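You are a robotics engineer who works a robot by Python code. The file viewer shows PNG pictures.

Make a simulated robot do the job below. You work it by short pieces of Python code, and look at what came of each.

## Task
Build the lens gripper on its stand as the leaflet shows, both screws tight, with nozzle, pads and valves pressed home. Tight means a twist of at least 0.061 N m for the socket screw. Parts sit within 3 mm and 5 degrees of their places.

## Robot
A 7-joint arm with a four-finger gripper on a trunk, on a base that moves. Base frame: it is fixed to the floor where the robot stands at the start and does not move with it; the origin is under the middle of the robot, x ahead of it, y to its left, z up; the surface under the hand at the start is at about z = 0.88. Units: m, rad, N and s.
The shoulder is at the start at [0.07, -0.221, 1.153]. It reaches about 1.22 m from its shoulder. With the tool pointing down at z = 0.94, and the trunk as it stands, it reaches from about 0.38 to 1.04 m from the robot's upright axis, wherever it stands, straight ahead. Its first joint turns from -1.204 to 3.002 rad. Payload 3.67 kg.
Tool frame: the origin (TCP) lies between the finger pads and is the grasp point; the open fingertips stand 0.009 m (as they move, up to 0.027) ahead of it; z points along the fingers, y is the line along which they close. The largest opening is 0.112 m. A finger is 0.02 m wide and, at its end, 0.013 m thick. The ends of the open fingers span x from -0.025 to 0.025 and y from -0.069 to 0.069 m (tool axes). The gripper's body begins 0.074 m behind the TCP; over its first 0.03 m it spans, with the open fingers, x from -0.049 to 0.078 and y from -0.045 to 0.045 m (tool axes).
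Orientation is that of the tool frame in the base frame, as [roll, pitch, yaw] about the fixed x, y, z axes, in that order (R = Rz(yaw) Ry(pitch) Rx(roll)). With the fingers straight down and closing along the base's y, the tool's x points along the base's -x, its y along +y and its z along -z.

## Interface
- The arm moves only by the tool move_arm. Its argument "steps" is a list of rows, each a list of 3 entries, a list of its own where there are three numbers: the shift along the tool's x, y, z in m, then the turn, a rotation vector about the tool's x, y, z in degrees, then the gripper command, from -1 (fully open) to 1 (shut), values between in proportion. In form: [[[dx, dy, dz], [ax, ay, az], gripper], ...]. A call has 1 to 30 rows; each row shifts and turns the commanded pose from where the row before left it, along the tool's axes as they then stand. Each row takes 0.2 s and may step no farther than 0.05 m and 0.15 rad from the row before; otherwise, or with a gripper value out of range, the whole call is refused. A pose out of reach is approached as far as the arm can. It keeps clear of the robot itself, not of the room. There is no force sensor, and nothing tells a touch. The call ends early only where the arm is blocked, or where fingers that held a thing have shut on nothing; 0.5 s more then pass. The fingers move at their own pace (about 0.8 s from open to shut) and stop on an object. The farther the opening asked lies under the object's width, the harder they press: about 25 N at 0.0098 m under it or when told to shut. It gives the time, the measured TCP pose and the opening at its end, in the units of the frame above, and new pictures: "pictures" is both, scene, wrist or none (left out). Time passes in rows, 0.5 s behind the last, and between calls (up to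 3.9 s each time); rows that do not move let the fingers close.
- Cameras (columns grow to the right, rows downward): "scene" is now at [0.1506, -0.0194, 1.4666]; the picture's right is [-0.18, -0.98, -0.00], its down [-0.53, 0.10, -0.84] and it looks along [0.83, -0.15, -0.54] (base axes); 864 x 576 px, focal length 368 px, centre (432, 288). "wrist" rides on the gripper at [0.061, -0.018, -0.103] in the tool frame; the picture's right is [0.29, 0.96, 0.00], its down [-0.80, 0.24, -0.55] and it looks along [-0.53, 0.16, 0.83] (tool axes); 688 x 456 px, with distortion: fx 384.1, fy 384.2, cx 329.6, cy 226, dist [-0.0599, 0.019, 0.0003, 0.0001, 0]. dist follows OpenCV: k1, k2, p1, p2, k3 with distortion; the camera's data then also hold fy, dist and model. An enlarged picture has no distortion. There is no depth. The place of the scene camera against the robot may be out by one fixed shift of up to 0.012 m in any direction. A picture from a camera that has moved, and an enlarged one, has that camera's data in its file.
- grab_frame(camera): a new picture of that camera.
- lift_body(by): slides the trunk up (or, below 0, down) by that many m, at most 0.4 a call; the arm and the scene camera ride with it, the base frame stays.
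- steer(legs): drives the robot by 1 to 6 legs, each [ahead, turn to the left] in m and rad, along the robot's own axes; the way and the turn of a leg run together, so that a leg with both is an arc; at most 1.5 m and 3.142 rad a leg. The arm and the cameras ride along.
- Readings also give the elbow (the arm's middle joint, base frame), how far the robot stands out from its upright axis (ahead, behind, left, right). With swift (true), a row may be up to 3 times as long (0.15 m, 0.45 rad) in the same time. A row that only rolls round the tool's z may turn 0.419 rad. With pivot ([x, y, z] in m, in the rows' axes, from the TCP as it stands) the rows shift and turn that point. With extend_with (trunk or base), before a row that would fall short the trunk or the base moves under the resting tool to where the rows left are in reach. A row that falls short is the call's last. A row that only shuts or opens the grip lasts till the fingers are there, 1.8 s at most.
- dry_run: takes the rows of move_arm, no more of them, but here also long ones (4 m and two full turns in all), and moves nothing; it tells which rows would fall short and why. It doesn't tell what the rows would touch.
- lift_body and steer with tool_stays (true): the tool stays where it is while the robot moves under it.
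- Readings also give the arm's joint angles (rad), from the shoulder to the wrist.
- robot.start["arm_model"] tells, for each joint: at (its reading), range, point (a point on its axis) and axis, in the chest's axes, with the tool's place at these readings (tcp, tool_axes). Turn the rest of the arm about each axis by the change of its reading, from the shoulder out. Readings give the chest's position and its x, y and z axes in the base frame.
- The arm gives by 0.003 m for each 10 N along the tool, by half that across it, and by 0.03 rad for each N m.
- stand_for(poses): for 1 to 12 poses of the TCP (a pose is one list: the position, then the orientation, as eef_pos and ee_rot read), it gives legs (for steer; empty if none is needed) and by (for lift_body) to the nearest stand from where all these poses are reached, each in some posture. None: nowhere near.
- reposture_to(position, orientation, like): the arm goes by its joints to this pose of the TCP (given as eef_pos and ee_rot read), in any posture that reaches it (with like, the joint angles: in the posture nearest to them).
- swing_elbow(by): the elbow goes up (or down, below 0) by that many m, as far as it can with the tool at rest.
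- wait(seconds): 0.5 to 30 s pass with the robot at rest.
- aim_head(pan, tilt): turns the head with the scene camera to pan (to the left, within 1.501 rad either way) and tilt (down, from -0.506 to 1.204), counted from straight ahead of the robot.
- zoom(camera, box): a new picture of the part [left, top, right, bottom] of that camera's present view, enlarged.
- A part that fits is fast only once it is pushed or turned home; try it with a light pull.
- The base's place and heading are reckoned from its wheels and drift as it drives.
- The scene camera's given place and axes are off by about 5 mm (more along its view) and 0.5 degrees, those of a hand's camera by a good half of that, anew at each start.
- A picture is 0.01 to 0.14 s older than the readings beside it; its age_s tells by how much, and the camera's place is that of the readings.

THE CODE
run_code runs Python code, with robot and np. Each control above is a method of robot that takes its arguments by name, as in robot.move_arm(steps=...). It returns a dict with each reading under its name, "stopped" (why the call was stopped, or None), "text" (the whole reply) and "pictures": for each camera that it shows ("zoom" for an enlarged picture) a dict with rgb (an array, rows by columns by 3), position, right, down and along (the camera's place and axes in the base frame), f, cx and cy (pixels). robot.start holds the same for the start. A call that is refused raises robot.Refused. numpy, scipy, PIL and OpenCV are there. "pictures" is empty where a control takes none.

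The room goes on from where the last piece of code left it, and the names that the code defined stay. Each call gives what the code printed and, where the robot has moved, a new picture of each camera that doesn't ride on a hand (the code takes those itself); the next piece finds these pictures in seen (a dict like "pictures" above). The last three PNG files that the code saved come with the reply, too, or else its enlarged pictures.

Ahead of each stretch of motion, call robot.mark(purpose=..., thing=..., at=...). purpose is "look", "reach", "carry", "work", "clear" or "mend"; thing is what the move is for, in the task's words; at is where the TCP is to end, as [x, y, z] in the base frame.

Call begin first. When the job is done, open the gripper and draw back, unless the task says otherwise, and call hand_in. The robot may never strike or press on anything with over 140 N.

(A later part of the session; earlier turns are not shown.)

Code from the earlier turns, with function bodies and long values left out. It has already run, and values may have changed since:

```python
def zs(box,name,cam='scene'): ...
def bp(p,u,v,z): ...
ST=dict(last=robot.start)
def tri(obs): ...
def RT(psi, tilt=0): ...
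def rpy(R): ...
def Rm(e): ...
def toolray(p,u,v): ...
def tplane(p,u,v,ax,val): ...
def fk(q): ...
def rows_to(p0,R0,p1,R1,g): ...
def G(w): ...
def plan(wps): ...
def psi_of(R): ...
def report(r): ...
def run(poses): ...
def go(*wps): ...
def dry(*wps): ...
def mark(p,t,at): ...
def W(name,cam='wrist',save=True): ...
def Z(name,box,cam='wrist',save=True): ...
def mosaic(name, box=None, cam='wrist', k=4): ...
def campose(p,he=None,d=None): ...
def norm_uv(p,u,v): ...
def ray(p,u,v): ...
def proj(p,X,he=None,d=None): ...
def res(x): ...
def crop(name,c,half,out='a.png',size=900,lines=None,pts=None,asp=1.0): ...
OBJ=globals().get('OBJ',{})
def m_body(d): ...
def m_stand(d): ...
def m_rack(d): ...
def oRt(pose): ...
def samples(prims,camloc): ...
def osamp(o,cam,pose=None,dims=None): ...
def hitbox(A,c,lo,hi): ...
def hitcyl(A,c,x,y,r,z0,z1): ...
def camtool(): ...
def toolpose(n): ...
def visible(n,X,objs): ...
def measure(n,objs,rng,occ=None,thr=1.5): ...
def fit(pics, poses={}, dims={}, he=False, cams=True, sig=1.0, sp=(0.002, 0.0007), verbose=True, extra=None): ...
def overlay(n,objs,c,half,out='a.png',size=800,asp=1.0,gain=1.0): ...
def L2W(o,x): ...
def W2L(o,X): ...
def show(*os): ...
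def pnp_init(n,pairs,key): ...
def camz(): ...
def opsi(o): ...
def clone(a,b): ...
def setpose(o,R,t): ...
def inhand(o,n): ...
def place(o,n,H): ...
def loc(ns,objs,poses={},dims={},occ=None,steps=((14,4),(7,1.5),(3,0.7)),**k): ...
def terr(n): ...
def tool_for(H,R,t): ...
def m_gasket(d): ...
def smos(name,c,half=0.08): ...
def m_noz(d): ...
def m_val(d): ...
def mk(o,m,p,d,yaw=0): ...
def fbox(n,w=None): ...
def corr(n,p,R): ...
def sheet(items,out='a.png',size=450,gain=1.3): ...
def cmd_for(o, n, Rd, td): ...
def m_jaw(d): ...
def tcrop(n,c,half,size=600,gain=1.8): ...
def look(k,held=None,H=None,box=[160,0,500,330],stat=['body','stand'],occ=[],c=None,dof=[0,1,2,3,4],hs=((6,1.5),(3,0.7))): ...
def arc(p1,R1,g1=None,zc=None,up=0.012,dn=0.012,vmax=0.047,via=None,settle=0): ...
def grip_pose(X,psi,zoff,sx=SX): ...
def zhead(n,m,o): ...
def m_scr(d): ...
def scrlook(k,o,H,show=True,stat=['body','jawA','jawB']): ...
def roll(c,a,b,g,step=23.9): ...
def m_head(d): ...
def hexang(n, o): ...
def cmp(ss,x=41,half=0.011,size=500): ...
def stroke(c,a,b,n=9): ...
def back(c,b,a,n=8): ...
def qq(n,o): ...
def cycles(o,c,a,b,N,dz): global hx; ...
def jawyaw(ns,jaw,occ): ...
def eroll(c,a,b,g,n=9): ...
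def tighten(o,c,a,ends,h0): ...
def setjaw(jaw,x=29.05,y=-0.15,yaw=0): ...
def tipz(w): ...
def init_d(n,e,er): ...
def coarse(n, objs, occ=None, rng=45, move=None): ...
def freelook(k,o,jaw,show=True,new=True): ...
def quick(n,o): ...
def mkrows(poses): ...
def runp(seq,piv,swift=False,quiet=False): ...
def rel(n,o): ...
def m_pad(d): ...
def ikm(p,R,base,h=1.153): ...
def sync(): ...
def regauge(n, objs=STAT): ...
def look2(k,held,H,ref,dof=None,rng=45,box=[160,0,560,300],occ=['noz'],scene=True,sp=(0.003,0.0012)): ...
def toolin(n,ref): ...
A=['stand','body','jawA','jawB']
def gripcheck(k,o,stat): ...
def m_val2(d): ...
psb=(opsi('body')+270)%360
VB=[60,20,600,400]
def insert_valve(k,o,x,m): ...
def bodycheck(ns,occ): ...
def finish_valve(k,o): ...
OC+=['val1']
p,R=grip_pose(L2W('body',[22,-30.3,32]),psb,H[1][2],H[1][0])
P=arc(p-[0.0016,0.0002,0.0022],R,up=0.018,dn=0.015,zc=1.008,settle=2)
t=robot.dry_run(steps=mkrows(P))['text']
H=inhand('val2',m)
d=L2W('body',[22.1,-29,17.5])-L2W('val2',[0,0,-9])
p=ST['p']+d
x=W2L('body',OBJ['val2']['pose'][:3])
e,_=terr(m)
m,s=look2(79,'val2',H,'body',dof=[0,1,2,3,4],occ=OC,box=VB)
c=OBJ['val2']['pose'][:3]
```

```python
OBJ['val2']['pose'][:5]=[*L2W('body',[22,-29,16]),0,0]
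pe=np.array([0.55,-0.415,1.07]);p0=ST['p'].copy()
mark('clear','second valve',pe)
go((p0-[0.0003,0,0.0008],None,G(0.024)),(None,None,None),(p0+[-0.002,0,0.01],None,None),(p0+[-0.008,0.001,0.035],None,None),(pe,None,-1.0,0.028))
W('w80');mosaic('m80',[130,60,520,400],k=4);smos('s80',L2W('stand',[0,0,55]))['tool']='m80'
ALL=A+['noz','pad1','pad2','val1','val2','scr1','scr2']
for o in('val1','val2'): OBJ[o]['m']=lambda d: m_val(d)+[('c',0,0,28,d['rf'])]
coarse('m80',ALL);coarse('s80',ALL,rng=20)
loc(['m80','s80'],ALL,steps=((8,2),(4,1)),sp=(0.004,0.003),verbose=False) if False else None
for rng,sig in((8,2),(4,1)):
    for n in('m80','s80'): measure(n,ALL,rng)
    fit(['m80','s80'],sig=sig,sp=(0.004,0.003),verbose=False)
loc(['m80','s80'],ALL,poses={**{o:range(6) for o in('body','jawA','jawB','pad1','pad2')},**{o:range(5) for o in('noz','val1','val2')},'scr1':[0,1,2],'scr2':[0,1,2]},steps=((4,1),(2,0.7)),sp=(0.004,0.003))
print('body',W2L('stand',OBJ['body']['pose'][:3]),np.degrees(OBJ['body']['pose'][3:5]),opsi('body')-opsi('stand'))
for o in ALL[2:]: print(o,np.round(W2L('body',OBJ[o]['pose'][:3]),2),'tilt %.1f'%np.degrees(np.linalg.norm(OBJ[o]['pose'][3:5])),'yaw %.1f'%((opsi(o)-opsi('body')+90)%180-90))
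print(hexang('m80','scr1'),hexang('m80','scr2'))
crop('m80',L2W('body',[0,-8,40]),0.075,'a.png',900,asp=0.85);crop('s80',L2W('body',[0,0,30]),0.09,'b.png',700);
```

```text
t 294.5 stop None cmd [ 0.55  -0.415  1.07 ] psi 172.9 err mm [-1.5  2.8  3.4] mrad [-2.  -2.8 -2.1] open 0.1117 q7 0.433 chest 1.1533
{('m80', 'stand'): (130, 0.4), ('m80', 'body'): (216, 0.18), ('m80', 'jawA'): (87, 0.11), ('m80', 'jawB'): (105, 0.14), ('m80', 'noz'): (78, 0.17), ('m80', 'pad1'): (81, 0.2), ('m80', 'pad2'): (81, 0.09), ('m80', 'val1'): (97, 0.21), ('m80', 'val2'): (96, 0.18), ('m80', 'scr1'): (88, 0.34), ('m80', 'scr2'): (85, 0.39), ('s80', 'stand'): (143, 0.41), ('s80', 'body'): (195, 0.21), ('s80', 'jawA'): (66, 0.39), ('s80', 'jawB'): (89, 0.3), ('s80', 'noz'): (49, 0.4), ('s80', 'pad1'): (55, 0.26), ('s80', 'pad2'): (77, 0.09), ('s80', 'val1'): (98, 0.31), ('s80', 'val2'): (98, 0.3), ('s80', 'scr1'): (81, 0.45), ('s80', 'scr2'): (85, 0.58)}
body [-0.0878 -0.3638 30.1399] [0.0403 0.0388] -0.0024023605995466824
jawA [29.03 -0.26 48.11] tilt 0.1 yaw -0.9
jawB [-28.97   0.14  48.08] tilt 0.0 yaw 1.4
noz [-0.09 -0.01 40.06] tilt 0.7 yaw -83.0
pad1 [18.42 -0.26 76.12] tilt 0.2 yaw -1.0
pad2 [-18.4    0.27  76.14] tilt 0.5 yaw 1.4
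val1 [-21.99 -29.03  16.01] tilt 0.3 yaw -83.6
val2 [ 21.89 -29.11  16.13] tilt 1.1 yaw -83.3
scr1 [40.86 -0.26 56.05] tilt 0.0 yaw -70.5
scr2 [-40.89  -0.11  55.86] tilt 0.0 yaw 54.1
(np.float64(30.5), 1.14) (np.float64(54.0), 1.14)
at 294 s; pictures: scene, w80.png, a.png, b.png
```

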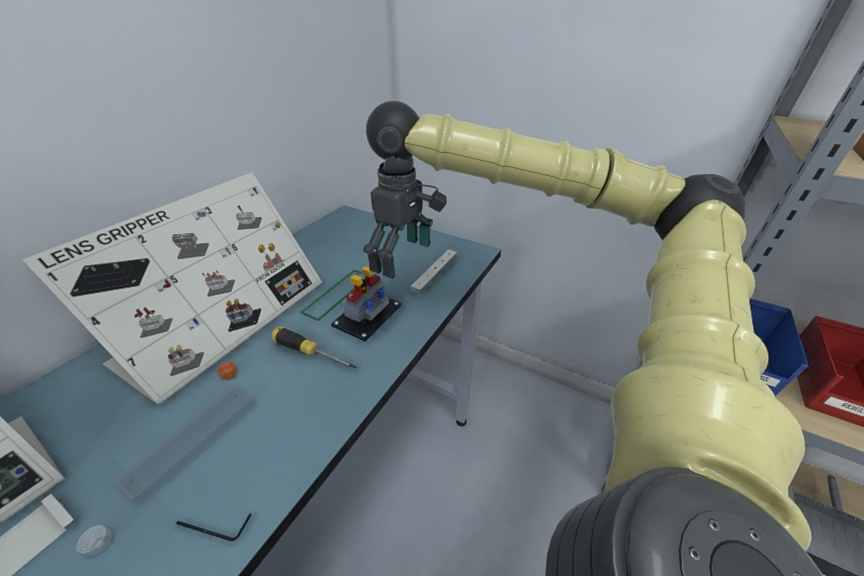

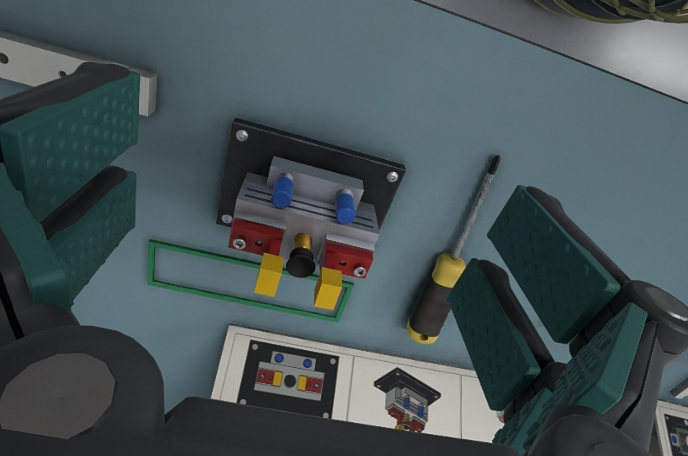

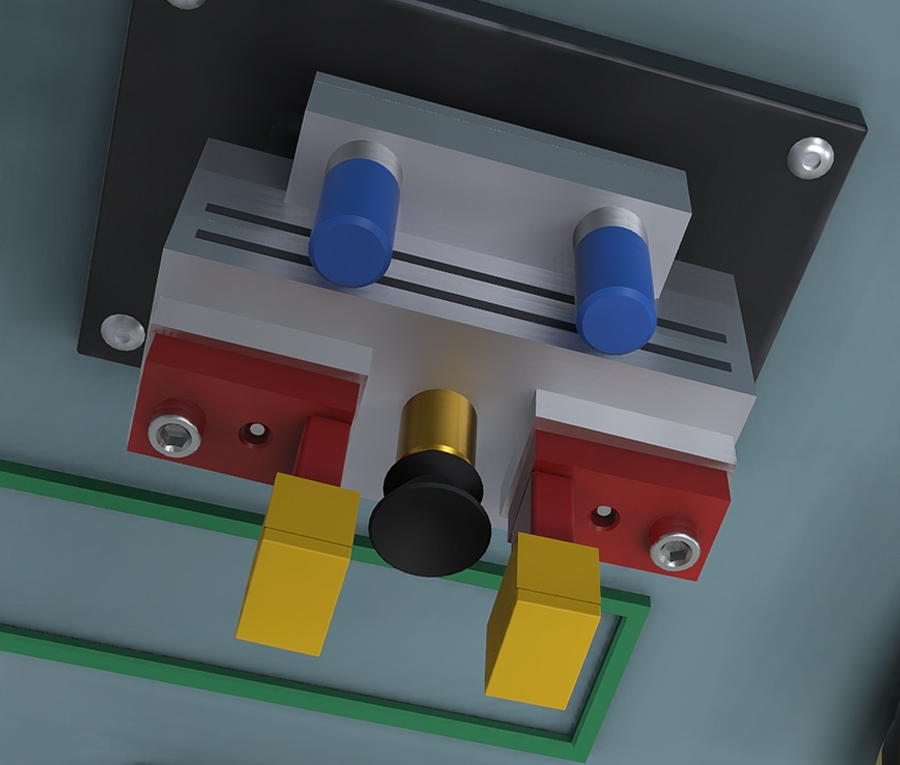

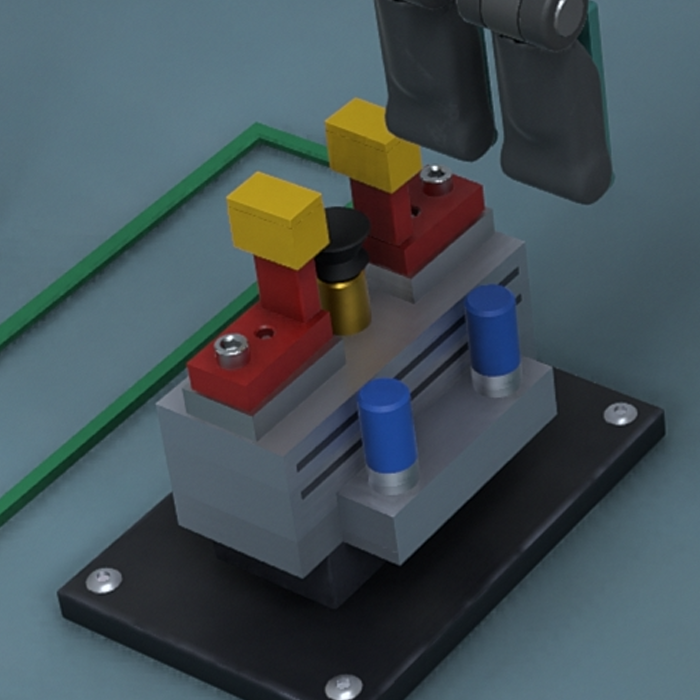

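Request:
hand_in()

```text
Handed in.
```

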